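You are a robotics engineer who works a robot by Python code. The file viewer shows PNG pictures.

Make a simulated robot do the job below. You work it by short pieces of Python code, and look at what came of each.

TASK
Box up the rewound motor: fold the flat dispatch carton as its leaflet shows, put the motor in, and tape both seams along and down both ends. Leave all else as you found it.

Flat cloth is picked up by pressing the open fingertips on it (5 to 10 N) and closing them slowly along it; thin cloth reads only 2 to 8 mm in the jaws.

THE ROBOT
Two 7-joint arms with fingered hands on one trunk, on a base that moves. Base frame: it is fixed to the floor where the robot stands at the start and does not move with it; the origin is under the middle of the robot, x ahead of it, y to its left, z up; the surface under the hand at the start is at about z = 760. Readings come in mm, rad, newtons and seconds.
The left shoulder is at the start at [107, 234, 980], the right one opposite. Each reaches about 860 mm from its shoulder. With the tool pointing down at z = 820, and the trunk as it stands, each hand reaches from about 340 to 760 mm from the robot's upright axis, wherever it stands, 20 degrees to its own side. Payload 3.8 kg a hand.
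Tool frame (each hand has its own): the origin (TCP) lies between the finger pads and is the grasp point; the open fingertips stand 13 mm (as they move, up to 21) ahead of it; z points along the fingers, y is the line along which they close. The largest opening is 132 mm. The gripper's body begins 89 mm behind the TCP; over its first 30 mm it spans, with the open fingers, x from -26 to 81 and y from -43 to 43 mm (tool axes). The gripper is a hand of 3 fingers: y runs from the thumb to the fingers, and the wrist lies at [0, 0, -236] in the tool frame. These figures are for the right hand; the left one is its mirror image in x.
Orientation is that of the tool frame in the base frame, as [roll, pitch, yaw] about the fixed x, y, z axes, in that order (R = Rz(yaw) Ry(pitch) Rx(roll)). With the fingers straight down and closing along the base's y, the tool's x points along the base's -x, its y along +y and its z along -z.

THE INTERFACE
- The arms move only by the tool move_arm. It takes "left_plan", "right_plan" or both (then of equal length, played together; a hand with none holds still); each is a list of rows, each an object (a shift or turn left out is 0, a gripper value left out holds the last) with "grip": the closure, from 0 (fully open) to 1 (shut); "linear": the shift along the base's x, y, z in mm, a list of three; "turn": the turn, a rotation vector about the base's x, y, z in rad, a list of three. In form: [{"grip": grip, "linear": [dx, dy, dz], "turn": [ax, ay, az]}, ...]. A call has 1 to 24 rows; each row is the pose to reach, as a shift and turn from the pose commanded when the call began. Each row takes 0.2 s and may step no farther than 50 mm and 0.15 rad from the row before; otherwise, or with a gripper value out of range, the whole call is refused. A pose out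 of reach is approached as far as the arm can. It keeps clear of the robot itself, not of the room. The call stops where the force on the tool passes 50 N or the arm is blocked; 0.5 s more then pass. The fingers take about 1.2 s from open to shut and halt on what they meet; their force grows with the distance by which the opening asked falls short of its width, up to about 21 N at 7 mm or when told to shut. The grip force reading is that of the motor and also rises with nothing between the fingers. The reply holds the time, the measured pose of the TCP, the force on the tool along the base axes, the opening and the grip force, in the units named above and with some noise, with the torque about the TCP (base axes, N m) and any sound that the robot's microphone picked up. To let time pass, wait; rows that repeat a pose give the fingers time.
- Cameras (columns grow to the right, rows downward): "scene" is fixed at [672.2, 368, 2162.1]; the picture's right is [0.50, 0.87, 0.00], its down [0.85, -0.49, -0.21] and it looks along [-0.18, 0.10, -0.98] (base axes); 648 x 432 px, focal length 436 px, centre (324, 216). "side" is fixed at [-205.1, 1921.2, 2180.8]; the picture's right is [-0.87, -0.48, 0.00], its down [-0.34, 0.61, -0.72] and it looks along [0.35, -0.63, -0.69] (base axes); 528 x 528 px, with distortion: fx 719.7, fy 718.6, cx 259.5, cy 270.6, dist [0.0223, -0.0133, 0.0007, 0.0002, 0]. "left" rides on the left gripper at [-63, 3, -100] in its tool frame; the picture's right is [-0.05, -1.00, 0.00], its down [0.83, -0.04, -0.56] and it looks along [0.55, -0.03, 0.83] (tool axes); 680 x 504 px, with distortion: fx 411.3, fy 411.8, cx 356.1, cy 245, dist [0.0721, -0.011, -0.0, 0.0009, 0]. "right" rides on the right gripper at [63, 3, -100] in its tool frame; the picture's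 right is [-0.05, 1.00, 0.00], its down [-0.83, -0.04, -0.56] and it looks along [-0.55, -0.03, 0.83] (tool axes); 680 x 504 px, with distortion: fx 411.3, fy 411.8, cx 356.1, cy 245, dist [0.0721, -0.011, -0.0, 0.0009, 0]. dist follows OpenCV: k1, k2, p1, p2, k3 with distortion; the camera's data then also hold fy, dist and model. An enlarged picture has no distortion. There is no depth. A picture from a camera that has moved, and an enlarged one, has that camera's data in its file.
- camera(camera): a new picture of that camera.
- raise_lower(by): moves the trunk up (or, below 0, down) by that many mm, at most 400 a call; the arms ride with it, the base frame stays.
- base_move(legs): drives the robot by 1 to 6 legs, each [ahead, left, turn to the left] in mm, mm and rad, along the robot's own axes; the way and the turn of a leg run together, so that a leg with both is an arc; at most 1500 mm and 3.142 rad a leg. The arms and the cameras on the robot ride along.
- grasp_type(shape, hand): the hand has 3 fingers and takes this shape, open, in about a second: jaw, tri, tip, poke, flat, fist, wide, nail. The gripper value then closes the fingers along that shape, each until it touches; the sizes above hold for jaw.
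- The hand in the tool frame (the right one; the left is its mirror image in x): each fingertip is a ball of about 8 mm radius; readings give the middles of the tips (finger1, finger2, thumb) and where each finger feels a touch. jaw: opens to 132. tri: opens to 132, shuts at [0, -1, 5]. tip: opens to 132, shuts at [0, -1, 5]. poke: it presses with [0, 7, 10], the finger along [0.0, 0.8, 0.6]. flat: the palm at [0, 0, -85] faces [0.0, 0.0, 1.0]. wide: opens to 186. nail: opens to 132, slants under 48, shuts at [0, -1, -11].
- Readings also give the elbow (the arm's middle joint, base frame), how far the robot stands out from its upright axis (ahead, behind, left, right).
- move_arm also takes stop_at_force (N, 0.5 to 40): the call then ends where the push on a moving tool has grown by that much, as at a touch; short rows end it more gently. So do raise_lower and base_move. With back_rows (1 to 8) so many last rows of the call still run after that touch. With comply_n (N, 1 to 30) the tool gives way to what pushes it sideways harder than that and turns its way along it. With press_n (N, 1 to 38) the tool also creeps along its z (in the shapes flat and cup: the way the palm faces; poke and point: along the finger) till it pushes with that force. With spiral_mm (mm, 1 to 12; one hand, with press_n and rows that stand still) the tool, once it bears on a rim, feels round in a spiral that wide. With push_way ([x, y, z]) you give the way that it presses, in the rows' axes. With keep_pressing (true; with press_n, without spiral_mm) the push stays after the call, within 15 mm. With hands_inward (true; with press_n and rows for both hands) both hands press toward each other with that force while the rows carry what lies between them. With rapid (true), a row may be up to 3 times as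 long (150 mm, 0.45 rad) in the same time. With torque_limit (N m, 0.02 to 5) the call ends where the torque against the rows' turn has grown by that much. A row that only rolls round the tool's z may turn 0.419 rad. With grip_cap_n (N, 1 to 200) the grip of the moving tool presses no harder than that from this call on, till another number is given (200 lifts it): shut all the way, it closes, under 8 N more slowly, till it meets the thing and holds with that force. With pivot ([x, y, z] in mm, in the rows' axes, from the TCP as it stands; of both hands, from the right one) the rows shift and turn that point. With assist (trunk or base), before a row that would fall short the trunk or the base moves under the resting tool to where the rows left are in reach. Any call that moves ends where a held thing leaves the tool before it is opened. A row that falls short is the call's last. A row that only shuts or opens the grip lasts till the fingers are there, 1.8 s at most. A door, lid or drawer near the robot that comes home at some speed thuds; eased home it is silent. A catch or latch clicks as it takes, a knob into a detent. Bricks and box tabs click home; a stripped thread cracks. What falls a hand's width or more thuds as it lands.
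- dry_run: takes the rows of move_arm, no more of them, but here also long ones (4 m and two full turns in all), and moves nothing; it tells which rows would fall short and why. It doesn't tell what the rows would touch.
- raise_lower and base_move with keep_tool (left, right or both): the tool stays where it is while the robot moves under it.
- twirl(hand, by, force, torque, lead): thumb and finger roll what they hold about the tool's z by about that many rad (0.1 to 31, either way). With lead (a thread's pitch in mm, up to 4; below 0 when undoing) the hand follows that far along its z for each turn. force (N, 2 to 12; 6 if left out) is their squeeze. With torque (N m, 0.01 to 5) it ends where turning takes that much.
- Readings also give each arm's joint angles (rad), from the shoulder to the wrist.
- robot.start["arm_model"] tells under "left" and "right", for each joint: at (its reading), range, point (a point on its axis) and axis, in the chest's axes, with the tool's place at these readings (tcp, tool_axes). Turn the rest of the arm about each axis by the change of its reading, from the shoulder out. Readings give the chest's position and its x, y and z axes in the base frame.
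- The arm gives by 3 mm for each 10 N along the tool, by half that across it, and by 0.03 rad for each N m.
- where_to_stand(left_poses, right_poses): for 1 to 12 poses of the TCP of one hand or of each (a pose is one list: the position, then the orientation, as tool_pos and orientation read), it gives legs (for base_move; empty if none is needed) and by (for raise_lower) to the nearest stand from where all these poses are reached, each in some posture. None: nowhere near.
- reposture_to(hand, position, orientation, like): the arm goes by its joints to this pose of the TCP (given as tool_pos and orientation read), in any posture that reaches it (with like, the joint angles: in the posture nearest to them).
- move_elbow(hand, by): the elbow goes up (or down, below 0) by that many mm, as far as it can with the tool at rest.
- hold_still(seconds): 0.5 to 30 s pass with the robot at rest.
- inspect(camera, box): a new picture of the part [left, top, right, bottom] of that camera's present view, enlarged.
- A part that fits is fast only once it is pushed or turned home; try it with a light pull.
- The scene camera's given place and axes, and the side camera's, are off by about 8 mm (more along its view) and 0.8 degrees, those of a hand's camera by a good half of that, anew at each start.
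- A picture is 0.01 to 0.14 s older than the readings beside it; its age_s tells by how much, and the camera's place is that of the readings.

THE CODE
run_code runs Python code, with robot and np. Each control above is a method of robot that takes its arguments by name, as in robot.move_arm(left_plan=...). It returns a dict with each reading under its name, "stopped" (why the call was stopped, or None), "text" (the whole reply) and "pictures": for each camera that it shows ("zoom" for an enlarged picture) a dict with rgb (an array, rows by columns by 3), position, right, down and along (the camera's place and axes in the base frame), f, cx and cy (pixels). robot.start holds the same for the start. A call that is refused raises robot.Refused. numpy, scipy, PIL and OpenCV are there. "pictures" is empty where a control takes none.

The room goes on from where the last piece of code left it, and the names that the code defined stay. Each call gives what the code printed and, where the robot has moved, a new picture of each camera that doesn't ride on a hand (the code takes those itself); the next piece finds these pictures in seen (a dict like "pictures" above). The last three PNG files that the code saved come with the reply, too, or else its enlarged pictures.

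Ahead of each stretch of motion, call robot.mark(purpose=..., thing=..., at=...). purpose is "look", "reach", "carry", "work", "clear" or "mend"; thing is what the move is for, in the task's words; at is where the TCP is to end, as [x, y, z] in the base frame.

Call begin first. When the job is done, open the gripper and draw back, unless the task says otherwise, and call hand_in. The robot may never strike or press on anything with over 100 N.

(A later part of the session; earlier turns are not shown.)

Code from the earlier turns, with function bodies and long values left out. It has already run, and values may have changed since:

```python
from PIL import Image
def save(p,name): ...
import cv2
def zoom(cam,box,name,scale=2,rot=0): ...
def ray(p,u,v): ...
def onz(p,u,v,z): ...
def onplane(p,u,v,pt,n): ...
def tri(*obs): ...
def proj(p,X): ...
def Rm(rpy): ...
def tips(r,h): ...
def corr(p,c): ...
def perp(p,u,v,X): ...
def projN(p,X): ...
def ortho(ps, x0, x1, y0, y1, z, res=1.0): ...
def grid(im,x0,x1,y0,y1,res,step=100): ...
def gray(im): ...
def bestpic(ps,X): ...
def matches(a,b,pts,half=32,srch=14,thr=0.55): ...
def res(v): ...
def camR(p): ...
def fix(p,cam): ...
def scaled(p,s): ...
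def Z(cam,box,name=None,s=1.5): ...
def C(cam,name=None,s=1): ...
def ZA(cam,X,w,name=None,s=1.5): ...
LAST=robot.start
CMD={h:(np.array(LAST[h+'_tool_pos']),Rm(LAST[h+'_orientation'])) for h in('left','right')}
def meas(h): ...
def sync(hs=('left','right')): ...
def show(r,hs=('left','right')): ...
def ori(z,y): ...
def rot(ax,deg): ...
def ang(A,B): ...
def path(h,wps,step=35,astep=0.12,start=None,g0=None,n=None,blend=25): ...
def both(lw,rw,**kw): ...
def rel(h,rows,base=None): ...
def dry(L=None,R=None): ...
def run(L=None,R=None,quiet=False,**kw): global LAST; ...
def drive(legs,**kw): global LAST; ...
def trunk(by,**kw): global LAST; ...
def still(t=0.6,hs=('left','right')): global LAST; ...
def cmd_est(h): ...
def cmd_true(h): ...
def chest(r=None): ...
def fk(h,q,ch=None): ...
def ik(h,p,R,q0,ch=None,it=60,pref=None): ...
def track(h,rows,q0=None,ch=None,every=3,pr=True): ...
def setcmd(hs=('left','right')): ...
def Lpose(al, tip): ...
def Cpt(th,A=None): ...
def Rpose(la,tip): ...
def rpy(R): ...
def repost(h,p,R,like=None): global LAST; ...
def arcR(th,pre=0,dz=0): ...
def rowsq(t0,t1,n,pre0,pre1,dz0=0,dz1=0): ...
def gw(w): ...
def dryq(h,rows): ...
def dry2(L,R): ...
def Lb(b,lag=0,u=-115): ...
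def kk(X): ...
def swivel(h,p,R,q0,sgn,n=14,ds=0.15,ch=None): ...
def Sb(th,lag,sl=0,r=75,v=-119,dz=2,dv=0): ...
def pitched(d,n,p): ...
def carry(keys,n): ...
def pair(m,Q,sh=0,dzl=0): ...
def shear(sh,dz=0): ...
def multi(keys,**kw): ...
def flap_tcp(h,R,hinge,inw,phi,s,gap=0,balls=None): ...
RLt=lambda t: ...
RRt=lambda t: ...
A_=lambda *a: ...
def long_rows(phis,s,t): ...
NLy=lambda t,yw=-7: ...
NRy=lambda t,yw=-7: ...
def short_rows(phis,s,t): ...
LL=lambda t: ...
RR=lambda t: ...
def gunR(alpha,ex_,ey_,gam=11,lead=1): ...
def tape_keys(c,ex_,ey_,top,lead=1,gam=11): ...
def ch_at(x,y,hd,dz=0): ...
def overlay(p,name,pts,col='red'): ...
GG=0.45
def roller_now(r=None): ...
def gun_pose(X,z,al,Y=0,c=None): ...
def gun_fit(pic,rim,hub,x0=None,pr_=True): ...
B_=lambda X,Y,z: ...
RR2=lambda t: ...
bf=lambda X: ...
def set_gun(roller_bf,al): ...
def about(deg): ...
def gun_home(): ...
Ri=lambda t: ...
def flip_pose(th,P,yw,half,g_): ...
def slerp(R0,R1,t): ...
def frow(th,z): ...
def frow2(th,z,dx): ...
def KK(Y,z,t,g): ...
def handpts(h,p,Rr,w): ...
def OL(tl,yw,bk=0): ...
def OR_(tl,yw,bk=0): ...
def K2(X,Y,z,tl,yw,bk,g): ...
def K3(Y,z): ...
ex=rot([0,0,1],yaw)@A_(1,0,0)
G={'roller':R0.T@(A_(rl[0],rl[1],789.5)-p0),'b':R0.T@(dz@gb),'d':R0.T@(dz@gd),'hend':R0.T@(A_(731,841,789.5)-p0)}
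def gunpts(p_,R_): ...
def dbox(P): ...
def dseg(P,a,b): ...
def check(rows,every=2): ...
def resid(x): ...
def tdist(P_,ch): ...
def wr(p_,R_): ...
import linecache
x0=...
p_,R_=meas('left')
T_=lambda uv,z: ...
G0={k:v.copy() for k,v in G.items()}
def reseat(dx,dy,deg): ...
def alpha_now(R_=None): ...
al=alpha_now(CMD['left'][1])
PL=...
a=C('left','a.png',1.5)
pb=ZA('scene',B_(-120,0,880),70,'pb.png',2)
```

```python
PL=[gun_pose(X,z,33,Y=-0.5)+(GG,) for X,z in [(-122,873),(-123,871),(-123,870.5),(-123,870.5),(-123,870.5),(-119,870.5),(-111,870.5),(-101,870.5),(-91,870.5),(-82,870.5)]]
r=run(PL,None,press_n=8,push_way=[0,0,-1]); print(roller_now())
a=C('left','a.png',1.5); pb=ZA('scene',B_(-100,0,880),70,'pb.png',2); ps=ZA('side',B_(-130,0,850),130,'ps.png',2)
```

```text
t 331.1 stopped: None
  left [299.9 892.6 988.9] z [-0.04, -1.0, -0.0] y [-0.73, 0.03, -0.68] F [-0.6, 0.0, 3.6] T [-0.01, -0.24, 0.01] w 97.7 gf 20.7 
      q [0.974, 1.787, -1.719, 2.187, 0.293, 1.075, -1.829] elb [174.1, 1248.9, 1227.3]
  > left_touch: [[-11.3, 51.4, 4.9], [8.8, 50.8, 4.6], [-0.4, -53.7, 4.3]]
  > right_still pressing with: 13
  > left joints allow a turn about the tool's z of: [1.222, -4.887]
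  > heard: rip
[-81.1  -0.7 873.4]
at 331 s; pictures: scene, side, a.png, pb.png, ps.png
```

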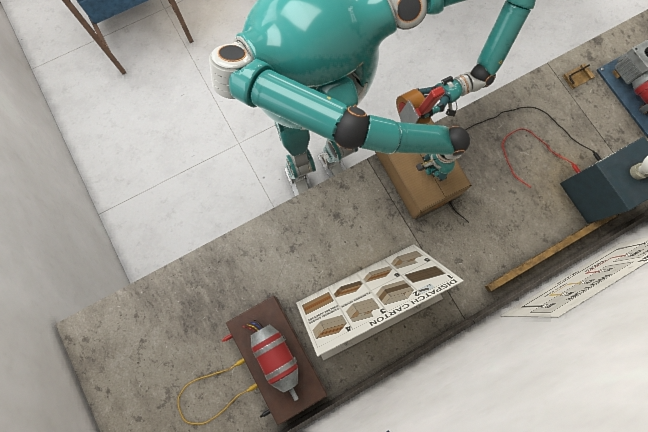

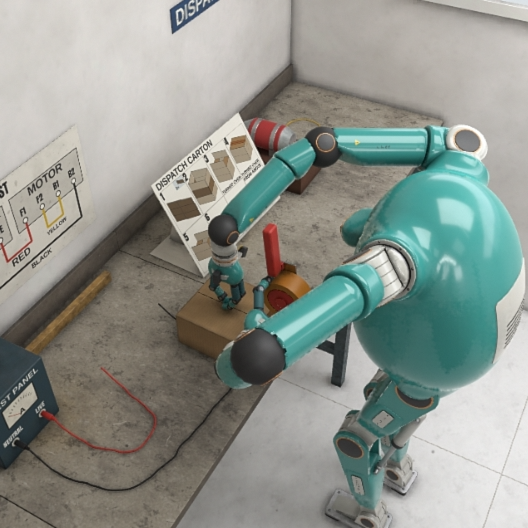

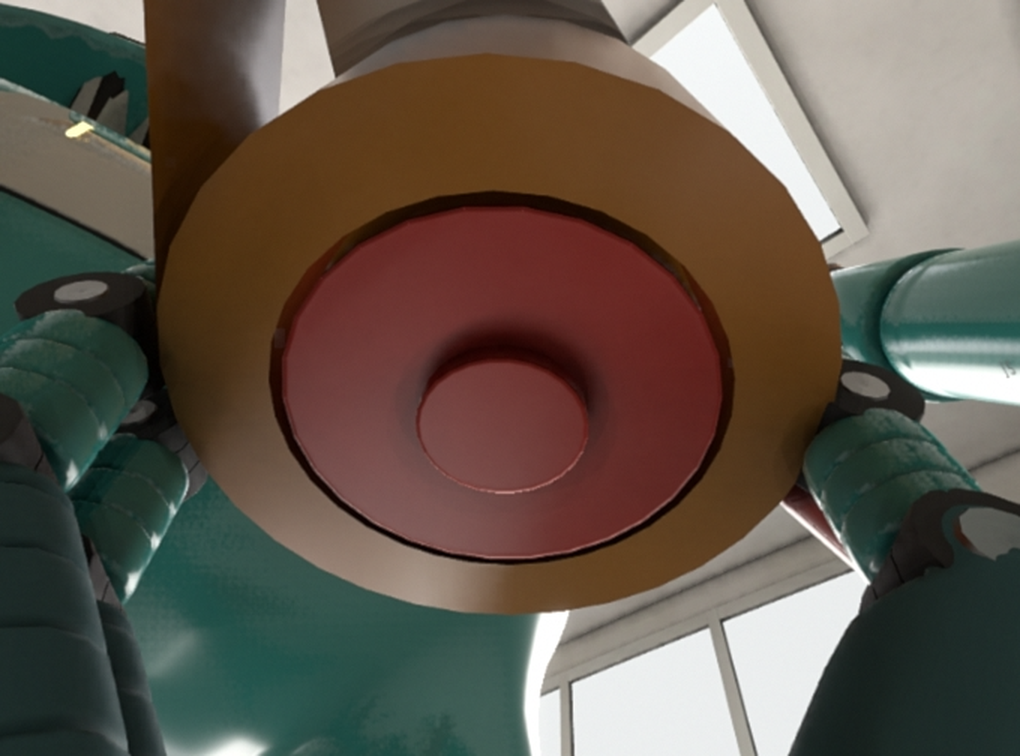

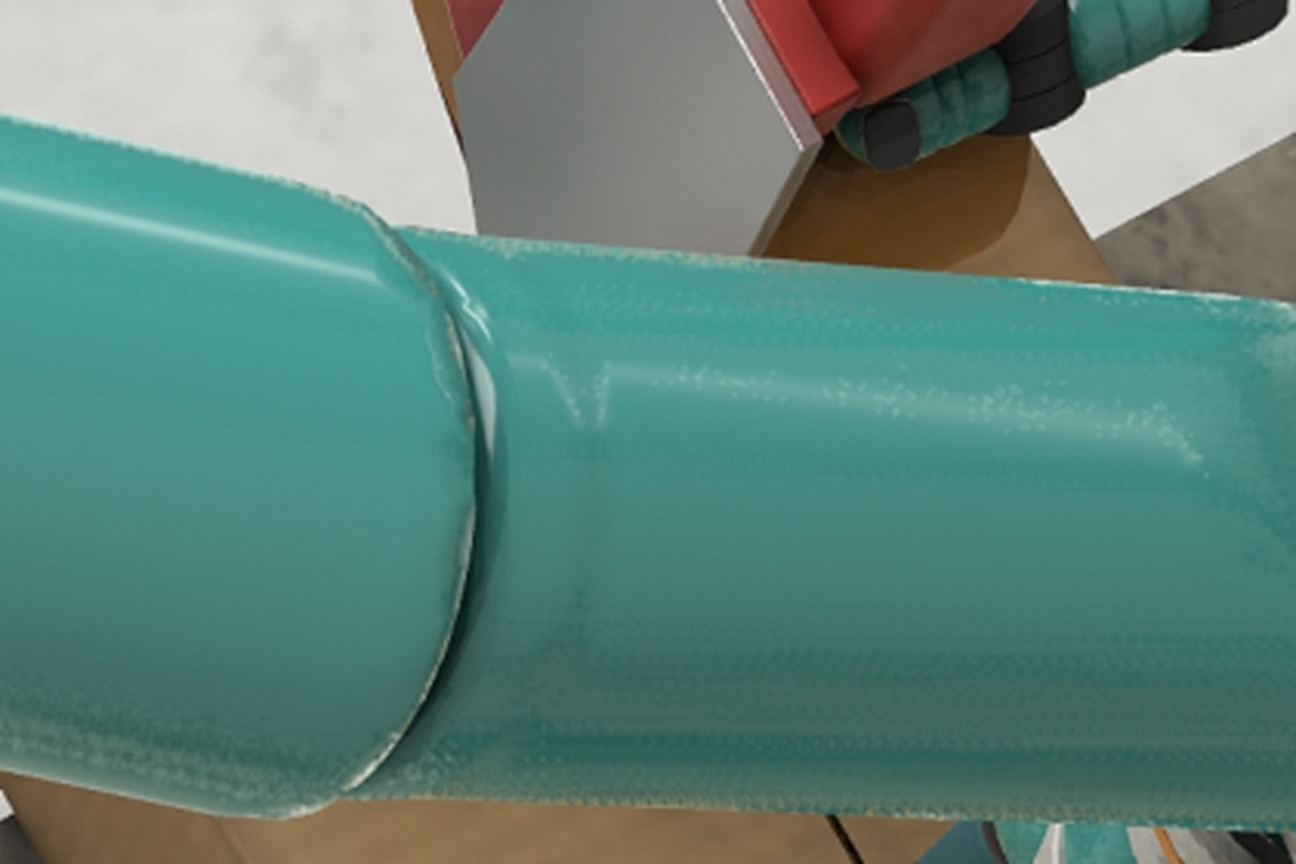

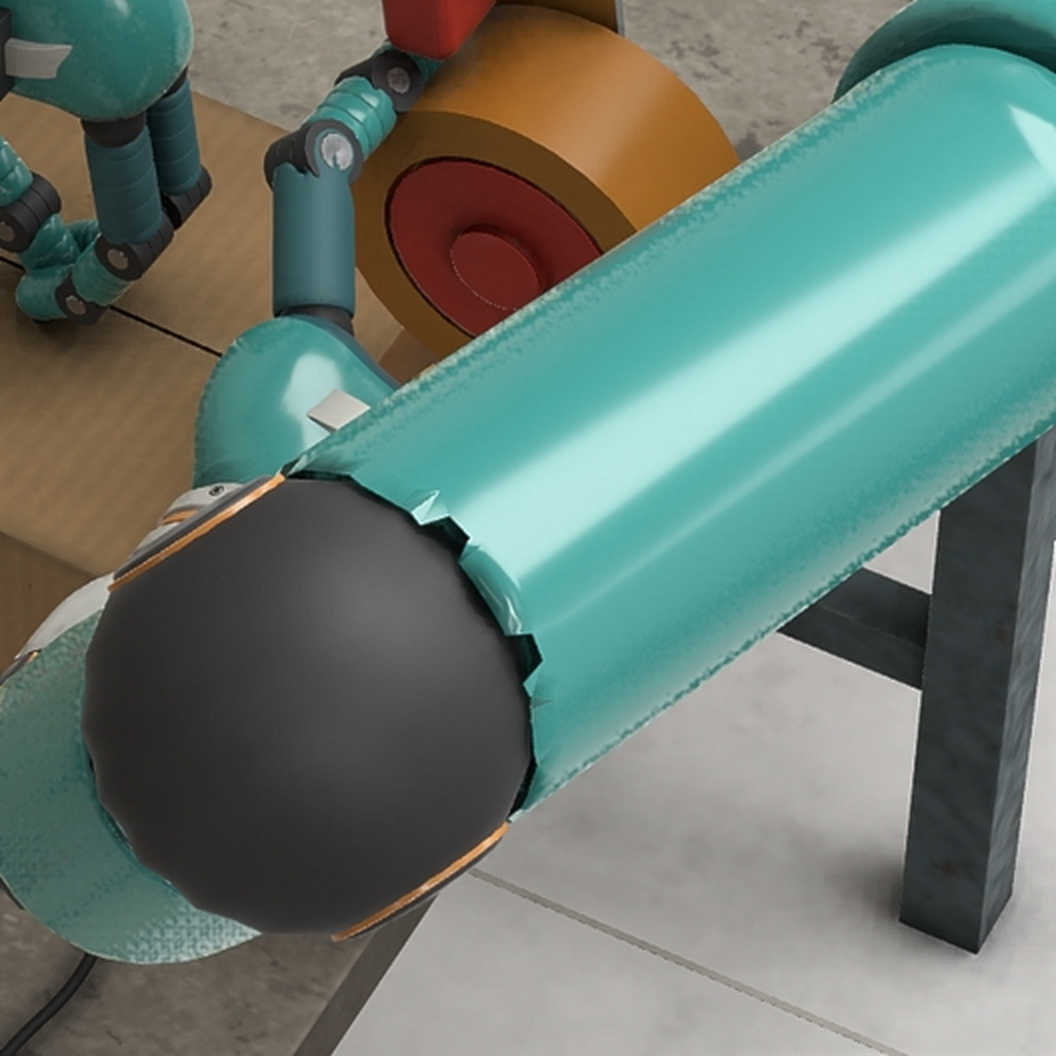

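```python
s_=''.join(linecache.getlines('code108')); print(s_[s_.index('setcmd(('):])
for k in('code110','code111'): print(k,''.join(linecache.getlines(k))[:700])
setcmd(['left']); print(bf(CMD['left'][0]+CMD['left'][1]@G['roller']),alpha_now(CMD['left'][1]))
pr_=B_(25,-62,880); Rr=RR2(26)
qr,_,_,ptr=ik('right',pr_,Rr,LAST['right_joint angles']); print(qr.round(2),ptr[3].round(),ptr[5].round())
for X in(-80,-40,0,40,80,124):
    p_,R_=gun_pose(X,874,np.interp(X,[-80,124],[33,0])); P_=gunpts(p_,R_)
    q_,er,ea,pts=ik('left',p_,R_,LAST['left_joint angles'])
    print(X,'rhand',round(dseg(P_,pr_-Rr[:,2]*60,pr_-Rr[:,2]*236)),'rtips',round(dseg(P_,pr_,pr_-Rr[:,2]*60)),'rfore',round(dseg(P_,ptr[3],ptr[5])),'err',round(er),q_.round(2),pts[3].round())
```

```text
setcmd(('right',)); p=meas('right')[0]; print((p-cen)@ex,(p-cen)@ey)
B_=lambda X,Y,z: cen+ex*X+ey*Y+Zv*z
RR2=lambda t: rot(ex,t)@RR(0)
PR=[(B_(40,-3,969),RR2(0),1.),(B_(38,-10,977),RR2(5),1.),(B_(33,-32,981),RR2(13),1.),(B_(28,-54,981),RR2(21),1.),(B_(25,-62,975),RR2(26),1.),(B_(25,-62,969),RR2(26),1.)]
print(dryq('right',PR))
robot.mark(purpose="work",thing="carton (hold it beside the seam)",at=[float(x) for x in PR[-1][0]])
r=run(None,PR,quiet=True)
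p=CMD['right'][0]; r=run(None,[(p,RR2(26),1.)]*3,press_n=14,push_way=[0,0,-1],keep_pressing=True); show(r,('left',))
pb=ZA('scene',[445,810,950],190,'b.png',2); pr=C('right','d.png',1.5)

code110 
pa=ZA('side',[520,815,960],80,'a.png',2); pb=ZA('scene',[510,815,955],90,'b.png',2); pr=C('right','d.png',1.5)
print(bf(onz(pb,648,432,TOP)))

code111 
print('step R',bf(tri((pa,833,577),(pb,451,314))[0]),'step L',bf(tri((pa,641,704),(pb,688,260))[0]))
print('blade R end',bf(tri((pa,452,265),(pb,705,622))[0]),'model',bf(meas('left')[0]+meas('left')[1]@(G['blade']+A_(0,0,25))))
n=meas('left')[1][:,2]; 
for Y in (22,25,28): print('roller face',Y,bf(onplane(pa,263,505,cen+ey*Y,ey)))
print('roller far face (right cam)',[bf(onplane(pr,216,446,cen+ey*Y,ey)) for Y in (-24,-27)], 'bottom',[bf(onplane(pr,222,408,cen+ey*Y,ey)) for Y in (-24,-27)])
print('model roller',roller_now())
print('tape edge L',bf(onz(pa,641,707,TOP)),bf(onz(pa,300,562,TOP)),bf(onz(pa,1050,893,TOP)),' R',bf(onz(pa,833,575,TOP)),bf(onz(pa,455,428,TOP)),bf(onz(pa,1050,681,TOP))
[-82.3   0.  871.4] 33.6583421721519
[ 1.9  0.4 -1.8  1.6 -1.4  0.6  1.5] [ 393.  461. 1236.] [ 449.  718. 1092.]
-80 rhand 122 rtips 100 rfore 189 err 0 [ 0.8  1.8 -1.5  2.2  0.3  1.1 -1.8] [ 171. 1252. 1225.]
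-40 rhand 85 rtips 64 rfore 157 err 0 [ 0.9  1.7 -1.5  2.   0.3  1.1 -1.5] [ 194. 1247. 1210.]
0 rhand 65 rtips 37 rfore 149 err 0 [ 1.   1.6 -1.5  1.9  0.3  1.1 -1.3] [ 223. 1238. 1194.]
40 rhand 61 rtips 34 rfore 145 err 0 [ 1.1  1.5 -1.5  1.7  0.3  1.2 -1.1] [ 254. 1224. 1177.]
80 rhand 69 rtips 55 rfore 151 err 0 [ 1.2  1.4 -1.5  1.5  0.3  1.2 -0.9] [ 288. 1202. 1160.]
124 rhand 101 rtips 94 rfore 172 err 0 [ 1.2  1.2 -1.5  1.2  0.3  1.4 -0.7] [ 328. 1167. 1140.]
at 331 s; pictures: scene, side
```

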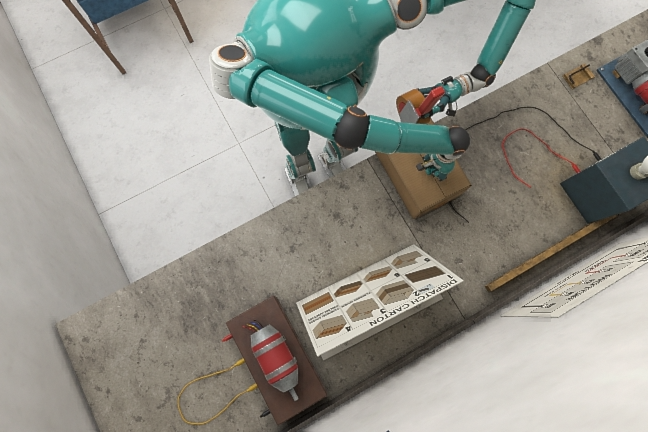

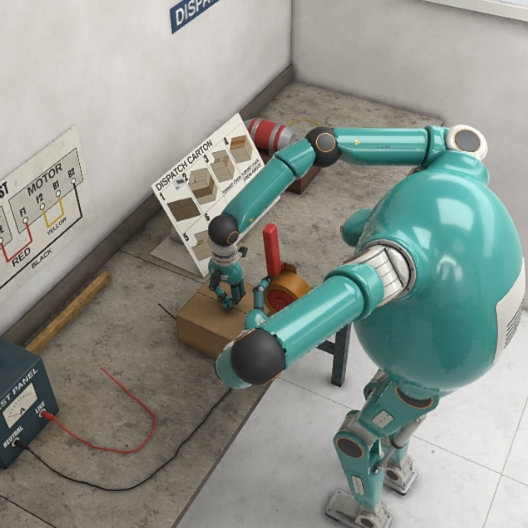

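```python
setcmd(['right'])
PR=[(B_(38,0,880),RR2(0),1.),(B_(37,-9,888),RR2(5),1.),(B_(33,-32,892),RR2(13),1.),(B_(28,-54,892),RR2(21),1.),(B_(25,-62,886),RR2(26),1.),(B_(25,-62,880),RR2(26),1.)]
d=dryq('right',PR); print(d)
if d=='every row is in reach':
    robot.mark(purpose="work",thing="dispatch carton (hold it beside the seam)",at=PR[-1][0].round().tolist())
    r=run(None,PR,quiet=True); print(r['text'].split('\n')[-1])
    p_=CMD['right'][0]; r=run(None,[(p_,RR2(26),1.)]*3,press_n=12,push_way=[0,0,-1],keep_pressing=True); show(r,('left',))
    b=C('right','b.png',1.5); pb=ZA('scene',B_(-40,0,880),130,'pb.png',2)
```

```text
every row is in reach
chest axes: [[0.9821, -0.0679, -0.1754], [0.069, 0.9976, 0.0002], [0.175, -0.0123, 0.9845]]
t 333.5 stopped: None
  right [454.1 821.4 882.7] z [0.02, 0.43, -0.9] y [-1.0, 0.04, 0.0] F [-3.1, -0.2, 12.6] T [-0.1, 0.04, 0.0] w 0.0 gf 20.7 
      q [2.021, 0.386, -1.943, 1.646, -1.176, 0.476, 1.393] elb [389.4, 484.5, 1267.5]
  > left_mean force: [0.04, -0.13, 3.19]
  > left_touch: [[-11.1, 52.3, 4.6], [9.3, 51.2, 5.0], [-0.1, -53.6, 4.5]]
  > right_mean force: [-2.65, -1.03, 9.19]
  > right_still pressing with: 12
  > right_touch: [[11.6, -1.0, 7.0], -, -]
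  > right joints allow a turn about the tool's z of: [3.316, -4.363]
t 333.5 stopped: None
  left [298.6 893.5 988.9] z [-0.03, -1.0, -0.0] y [-0.73, 0.03, -0.68] F [-0.1, 0.7, 4.6] T [0.05, -0.37, 0.01] w 97.6 gf 21.2 
      q [0.974, 1.785, -1.719, 2.187, 0.295, 1.073, -1.833] elb [176.9, 1249.7, 1226.2]
  > left_mean force: [0.04, -0.13, 3.19]
  > left_touch: [[-11.1, 52.3, 4.6], [9.3, 51.2, 5.0], [-0.1, -53.6, 4.5]]
  > right_mean force: [-2.65, -1.03, 9.19]
  > right_still pressing with: 12
  > right_touch: [[11.6, -1.0, 7.0], -, -]
  > right joints allow a turn about the tool's z of: [3.316, -4.363]
at 334 s; pictures: scene, side, b.png, pb.png
```

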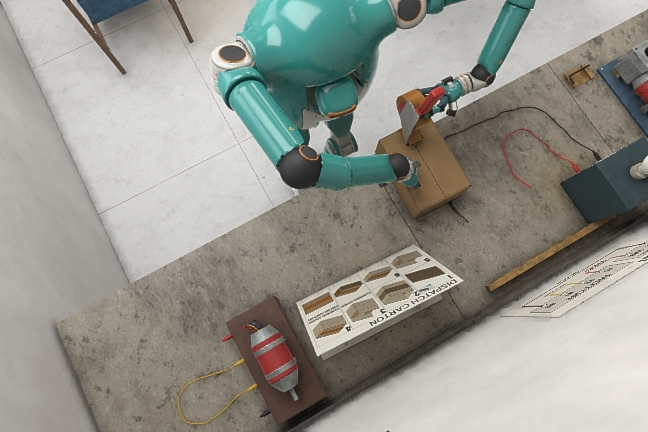

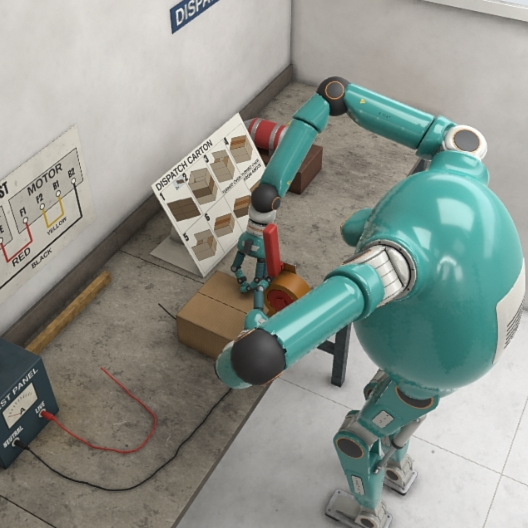

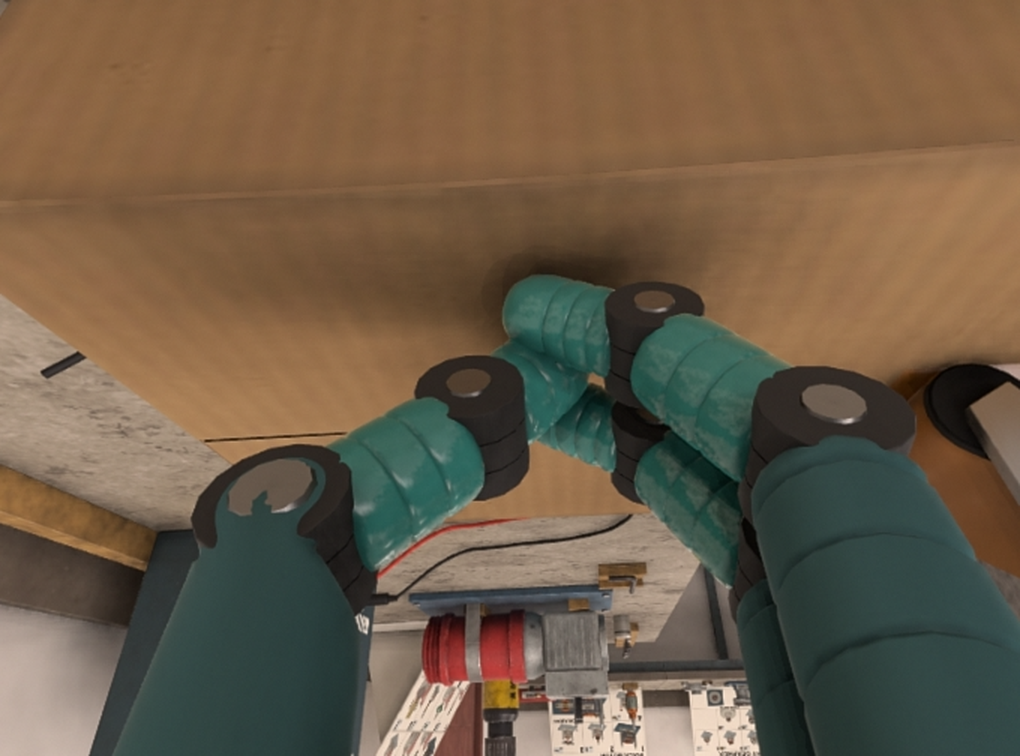

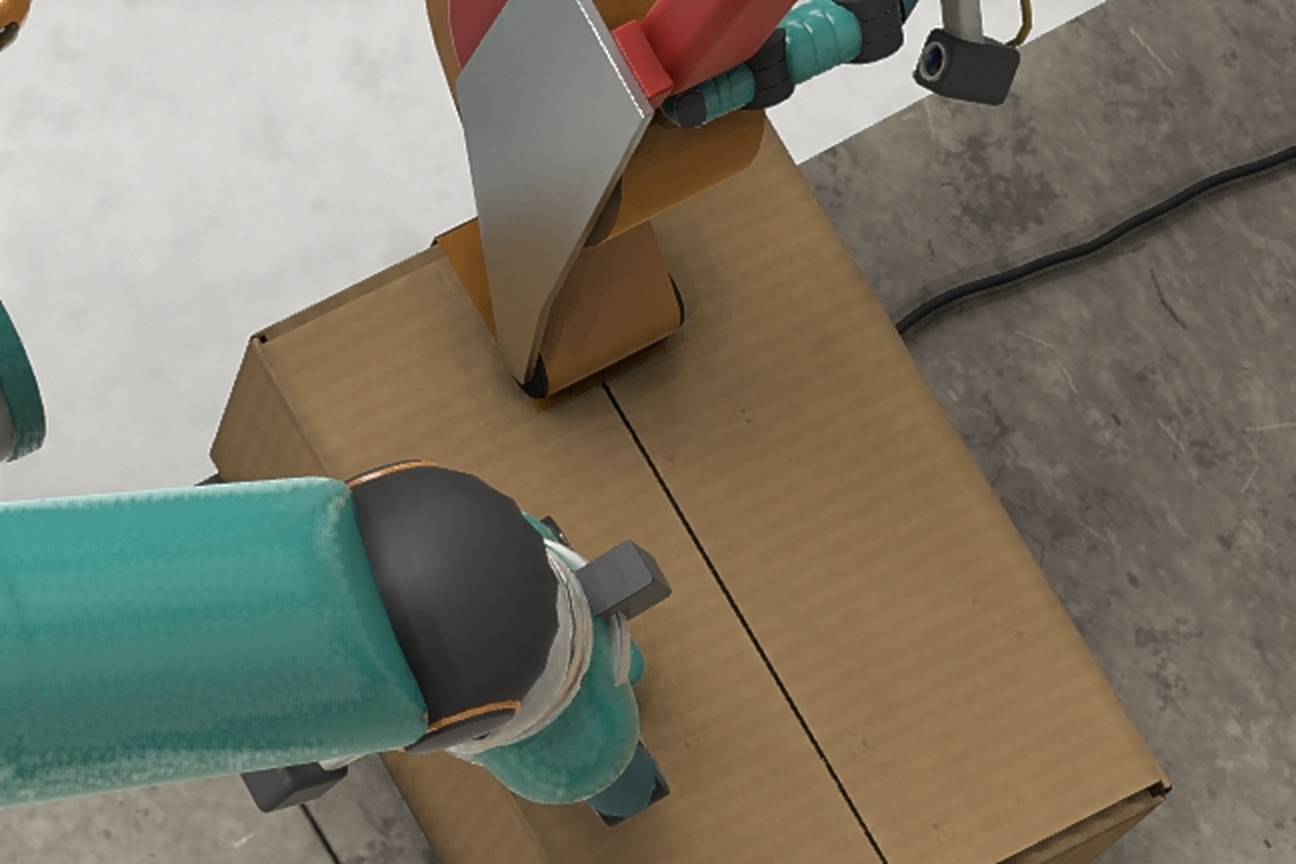

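```python
setcmd(['left']); zc=bf(CMD['left'][0]+CMD['left'][1]@G['roller'])[2]; print(zc)
Xs=np.r_[-78,np.linspace(-78,124,16)[1:]]
PL=[gun_pose(X,zc+np.interp(X,[-80,20],[0,0.5]),np.interp(X,[-80,30,124],[33.5,11,1]),Y=-0.5)+(GG,) for X in Xs]
d=dryq('left',PL); print(d)
if d=='every row is in reach':
    robot.mark(purpose='work',thing='tape on the top seam',at=PL[-1][0].round().tolist())
    r=run(PL,None,press_n=8.5,push_way=[0,0,-1]); print(roller_now())
    a=C('left','a.png',1.5); pb=ZA('scene',B_(20,0,880),150,'pb.png',2); ps=ZA('side',B_(-70,0,850),130,'ps.png',2)
```

```text
871.3
every row is in reach
t 337.2 stopped: None
  left [576.7 883.3 998.7] z [-0.04, -1.0, -0.0] y [-0.99, 0.04, -0.16] F [-0.4, -0.6, 3.1] T [-0.03, 0.3, 0.02] w 97.2 gf 21.3 
      q [1.269, 1.197, -1.578, 1.192, 0.309, 1.351, -0.721] elb [333.0, 1168.7, 1147.2]
  > left_touch: [[-12.0, 51.4, 5.0], [8.8, 51.0, 4.4], [0.1, -54.3, 4.2]]
  > right_still pressing with: 12
  > right_touch: [[10.8, -1.9, 6.2], -, -]
  > left joints allow a turn about the tool's z of: [2.967, -4.014]
  > heard: rip, rip, rip
[123.7  -0.  875.1]
at 337 s; pictures: scene, side, a.png, pb.png, ps.png
```

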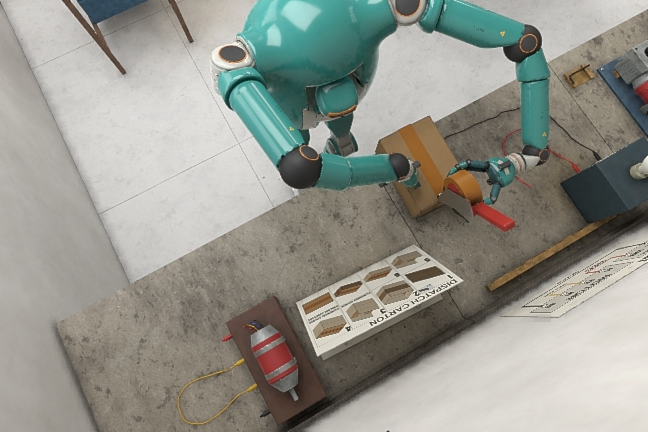

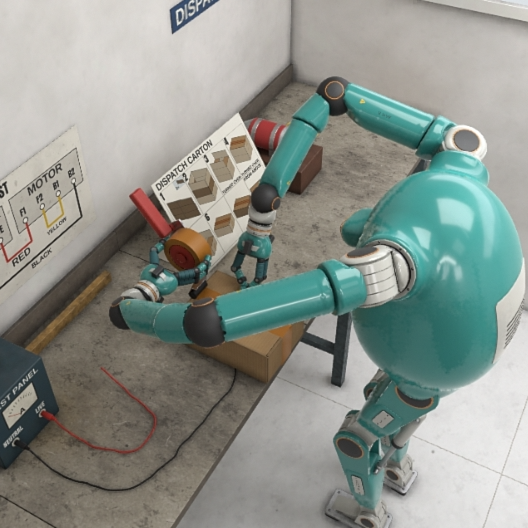

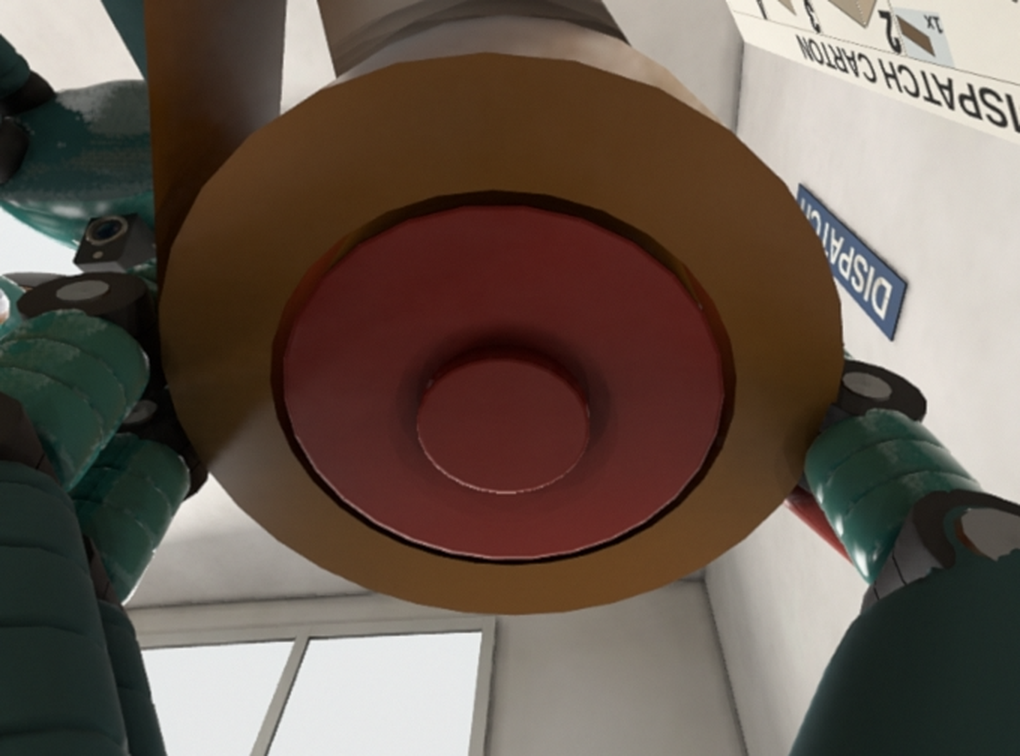

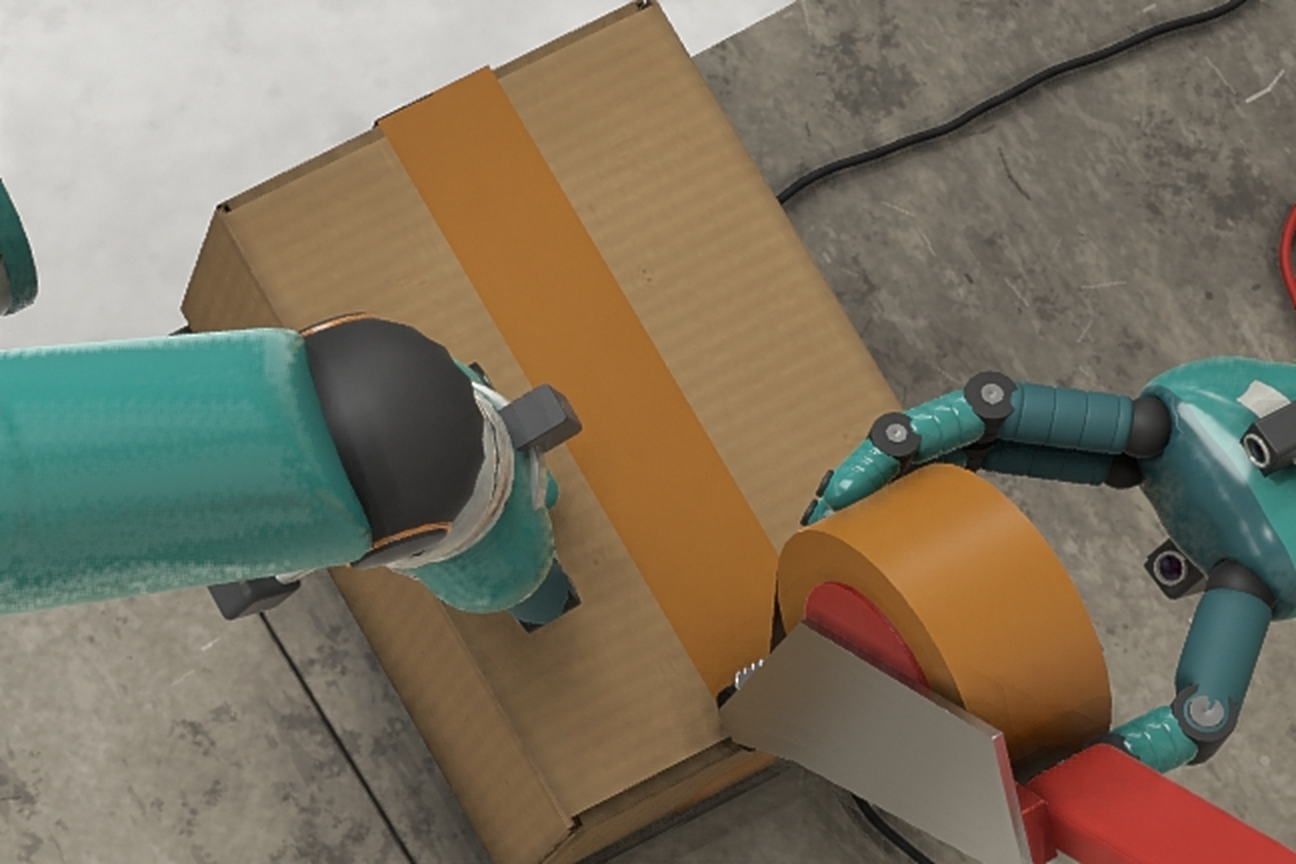

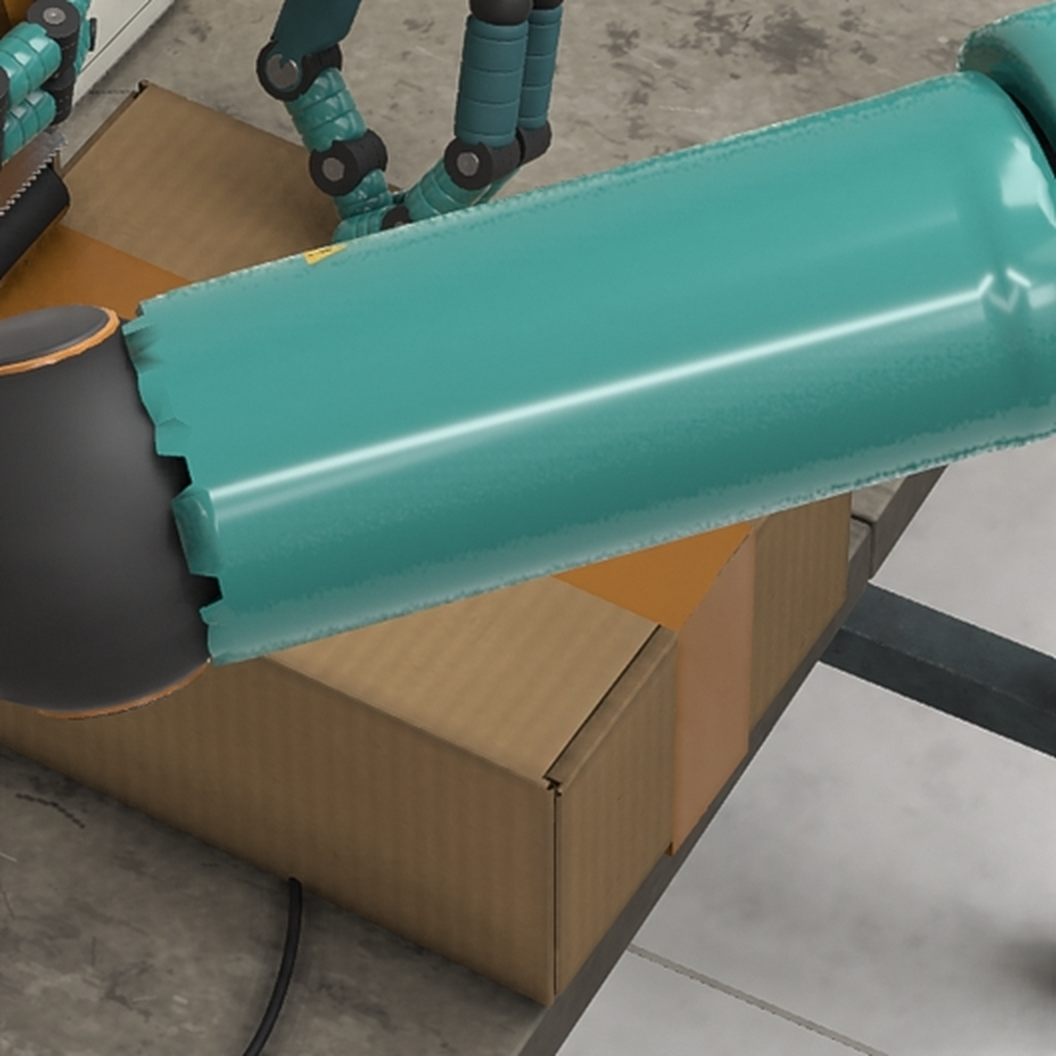

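```python
ps=ZA('side',B_(-131,0,820),50,'ps.png',2)
im=ps['rgb'].astype(float); lo,hi=np.percentile(im[300:800,380:700],[3,97]); 
im2=np.clip((im-lo)/(hi-lo)*255,0,255).astype(np.uint8).copy()
for z in range(760,870,10):
    u,v=proj(ps,B_(-131.5,32,z)); cv2.circle(im2,(int(u),int(v)),2,(0,0,255),-1); cv2.putText(im2,str(z),(int(u)-45,int(v)+4),0,0.5,(0,0,255),1)
Image.fromarray(im2).save('ps2.png')
pb=ZA('scene',B_(-125,0,866),45,'pb.png',2)
```

```text
at 337 s; pictures: ps.png, ps2.png, pb.png
```

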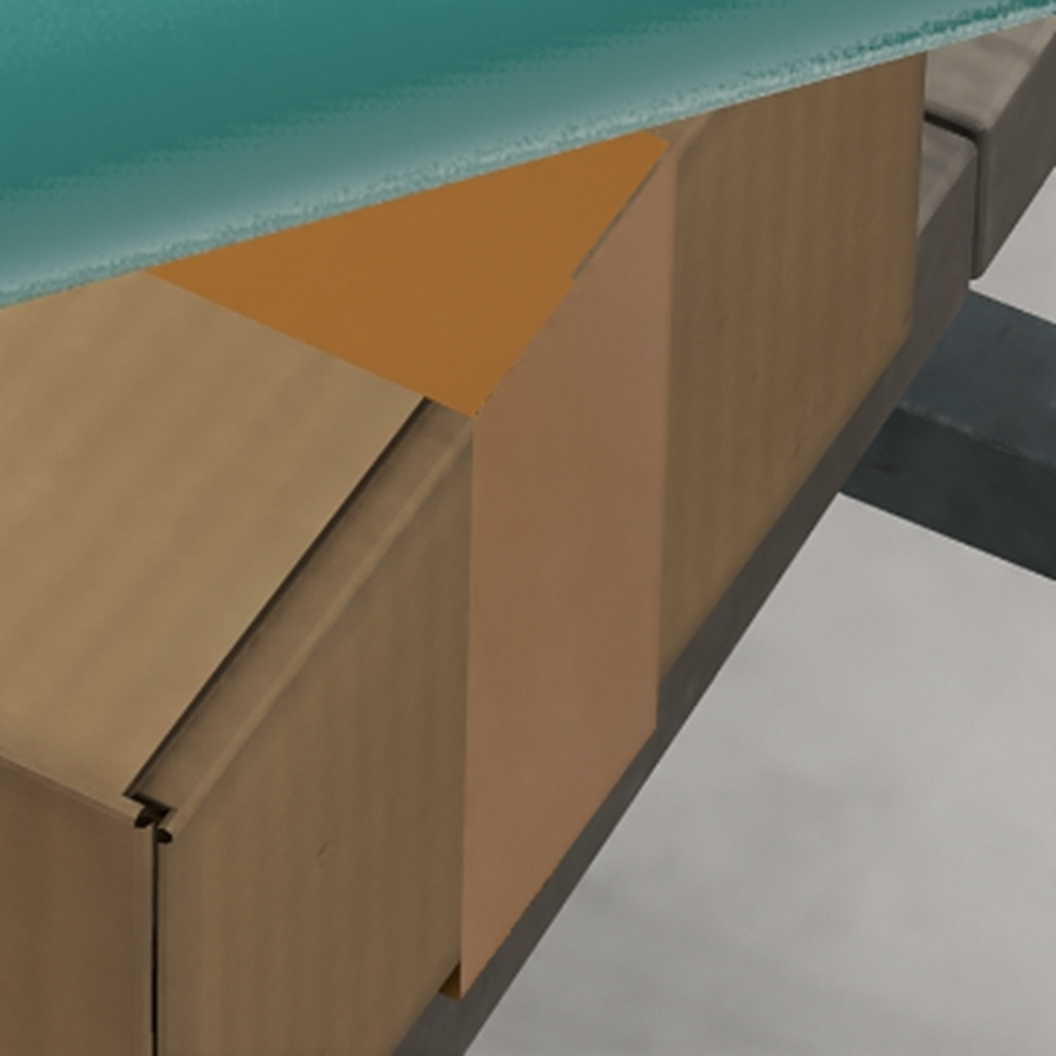

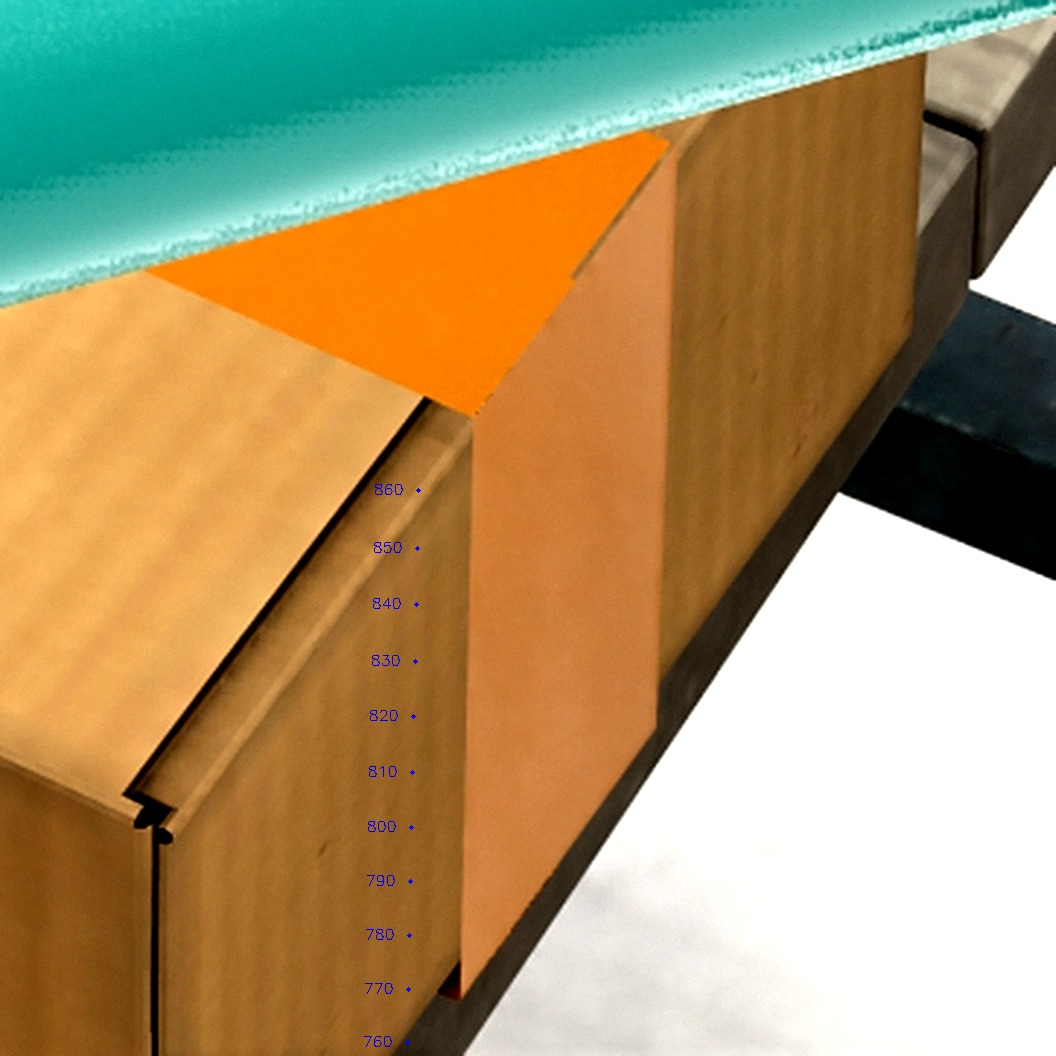

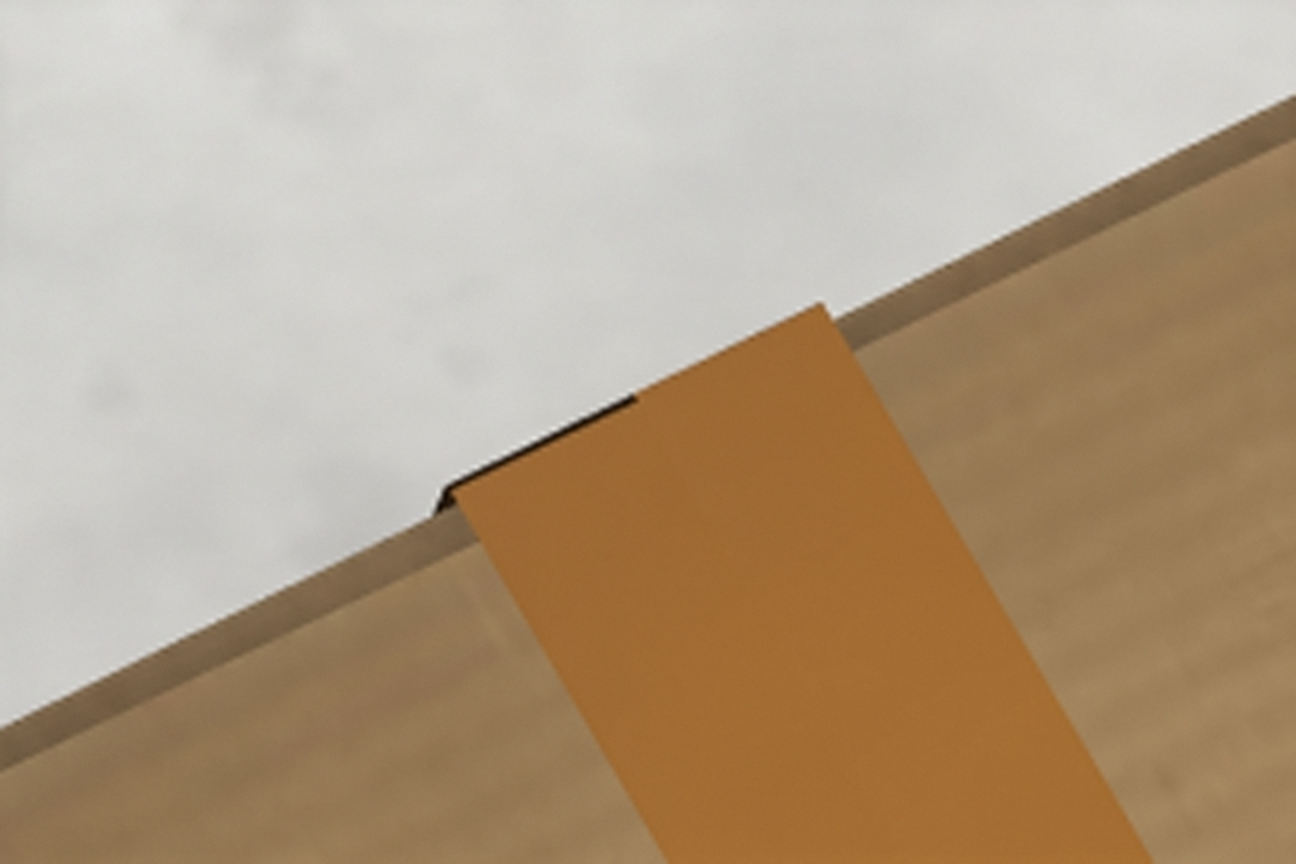

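```python
x2=gun_fit(a,[(160,320),(843,345),(495,53),(512,613),(272,120),(722,118),(230,497),(772,515)],[(418,423),(589,427),(503,358),(504,493)])
p_,R_=meas('left'); print(T_((317,0),31),T_((604,0),31),T_((146,0),-19))
dy=np.mean([T_((317,0),31)[1]-34.9,T_((604,0),31)[1]+14.7,T_((146,0),-19)[1]-38.9]); dx0,dy0=(x2-x0)[:2]
deg=-np.degrees((dy-dy0)/57); print(dx0,dy0,deg); reseat(dx0,dy0,deg); print(roller_now(),alpha_now())
pb=ZA('scene',B_(125,0,850),70,'pb.png',2); ps=ZA('side',B_(120,0,880),60,'ps.png',2)
c0,A0=chest(); ch=ch_at(112,716,-10)
K=[(126,880,-5),(131,881,-12),(137,880.5,-19),(143,877.5,-26),(148,871.5,-32),(150,864,-37),(150,858,-40),(143,858,-40),(143,810,-40),(141,810,3)]
track('left',[gun_pose(*k)+(GG,) for k in K],ch=ch,every=2); print(ik('right',*meas('right'),LAST['right_joint angles'],ch)[0].round(2))
for k in K[-3:]:
    P_=gunpts(*gun_pose(*k)); print(P_[:,0].max().round(),P_[:,2].min().round(),(gun_pose(*k)[0]+gun_pose(*k)[1]@G['hend']).round(),handpts('left',*gun_pose(*k),104)[:,2].min().round())
```

```text
centre [ -5.4  -3.2 -19.5] tilt [-1.6  0.6] rms 0.6
[-58.5  33.8  31. ] [-61.4 -18.3  31. ] [-61.2  38.4 -19. ]
-2.5736167490526074 -2.6466234224280103 -0.9180292557237169
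[130.9  -0.  875.4] 1.8763549852223635
l 0 [ 587.  883. 1001.] [1.15, 1.47, -1.57, 1.56, 0.37, 1.22, -0.75] err 0 0.0 elb [ 372. 1205. 1181.] wr [ 596. 1119. 1001.]
l 2 [626. 882. 990.] [1.17, 1.35, -1.56, 1.36, 0.36, 1.29, -0.45] err 0 0.0 elb [ 398. 1184. 1160.] wr [ 635. 1118.  990.]
l 4 [660. 881. 965.] [1.16, 1.2, -1.56, 1.1, 0.35, 1.38, -0.19] err 0 0.0 elb [ 422. 1155. 1130.] wr [ 669. 1117.  965.]
l 6 [674. 880. 939.] [1.13, 1.09, -1.53, 0.92, 0.32, 1.45, -0.04] err 0 0.0 elb [ 433. 1133. 1102.] wr [ 683. 1116.  939.]
l 8 [667. 880. 891.] [1.05, 0.98, -1.49, 0.77, 0.28, 1.51, -0.08] err 0 0.0 elb [ 432. 1114. 1065.] wr [ 676. 1116.  891.]
l 9 [584. 883. 934.] [0.88, 1.33, -1.3, 1.41, 0.22, 1.23, -0.88] err 0 0.0 elb [ 370. 1200. 1115.] wr [ 593. 1119.  934.]
[ 2.   0.3 -1.8  1.8 -1.5  0.5  1.6]
860.0 846.0 [859. 869. 938.] 871.0
860.0 798.0 [859. 869. 890.] 823.0
727.0 798.0 [ 726.  873. 1063.] 854.0
at 337 s; pictures: pb.png, ps.png
```

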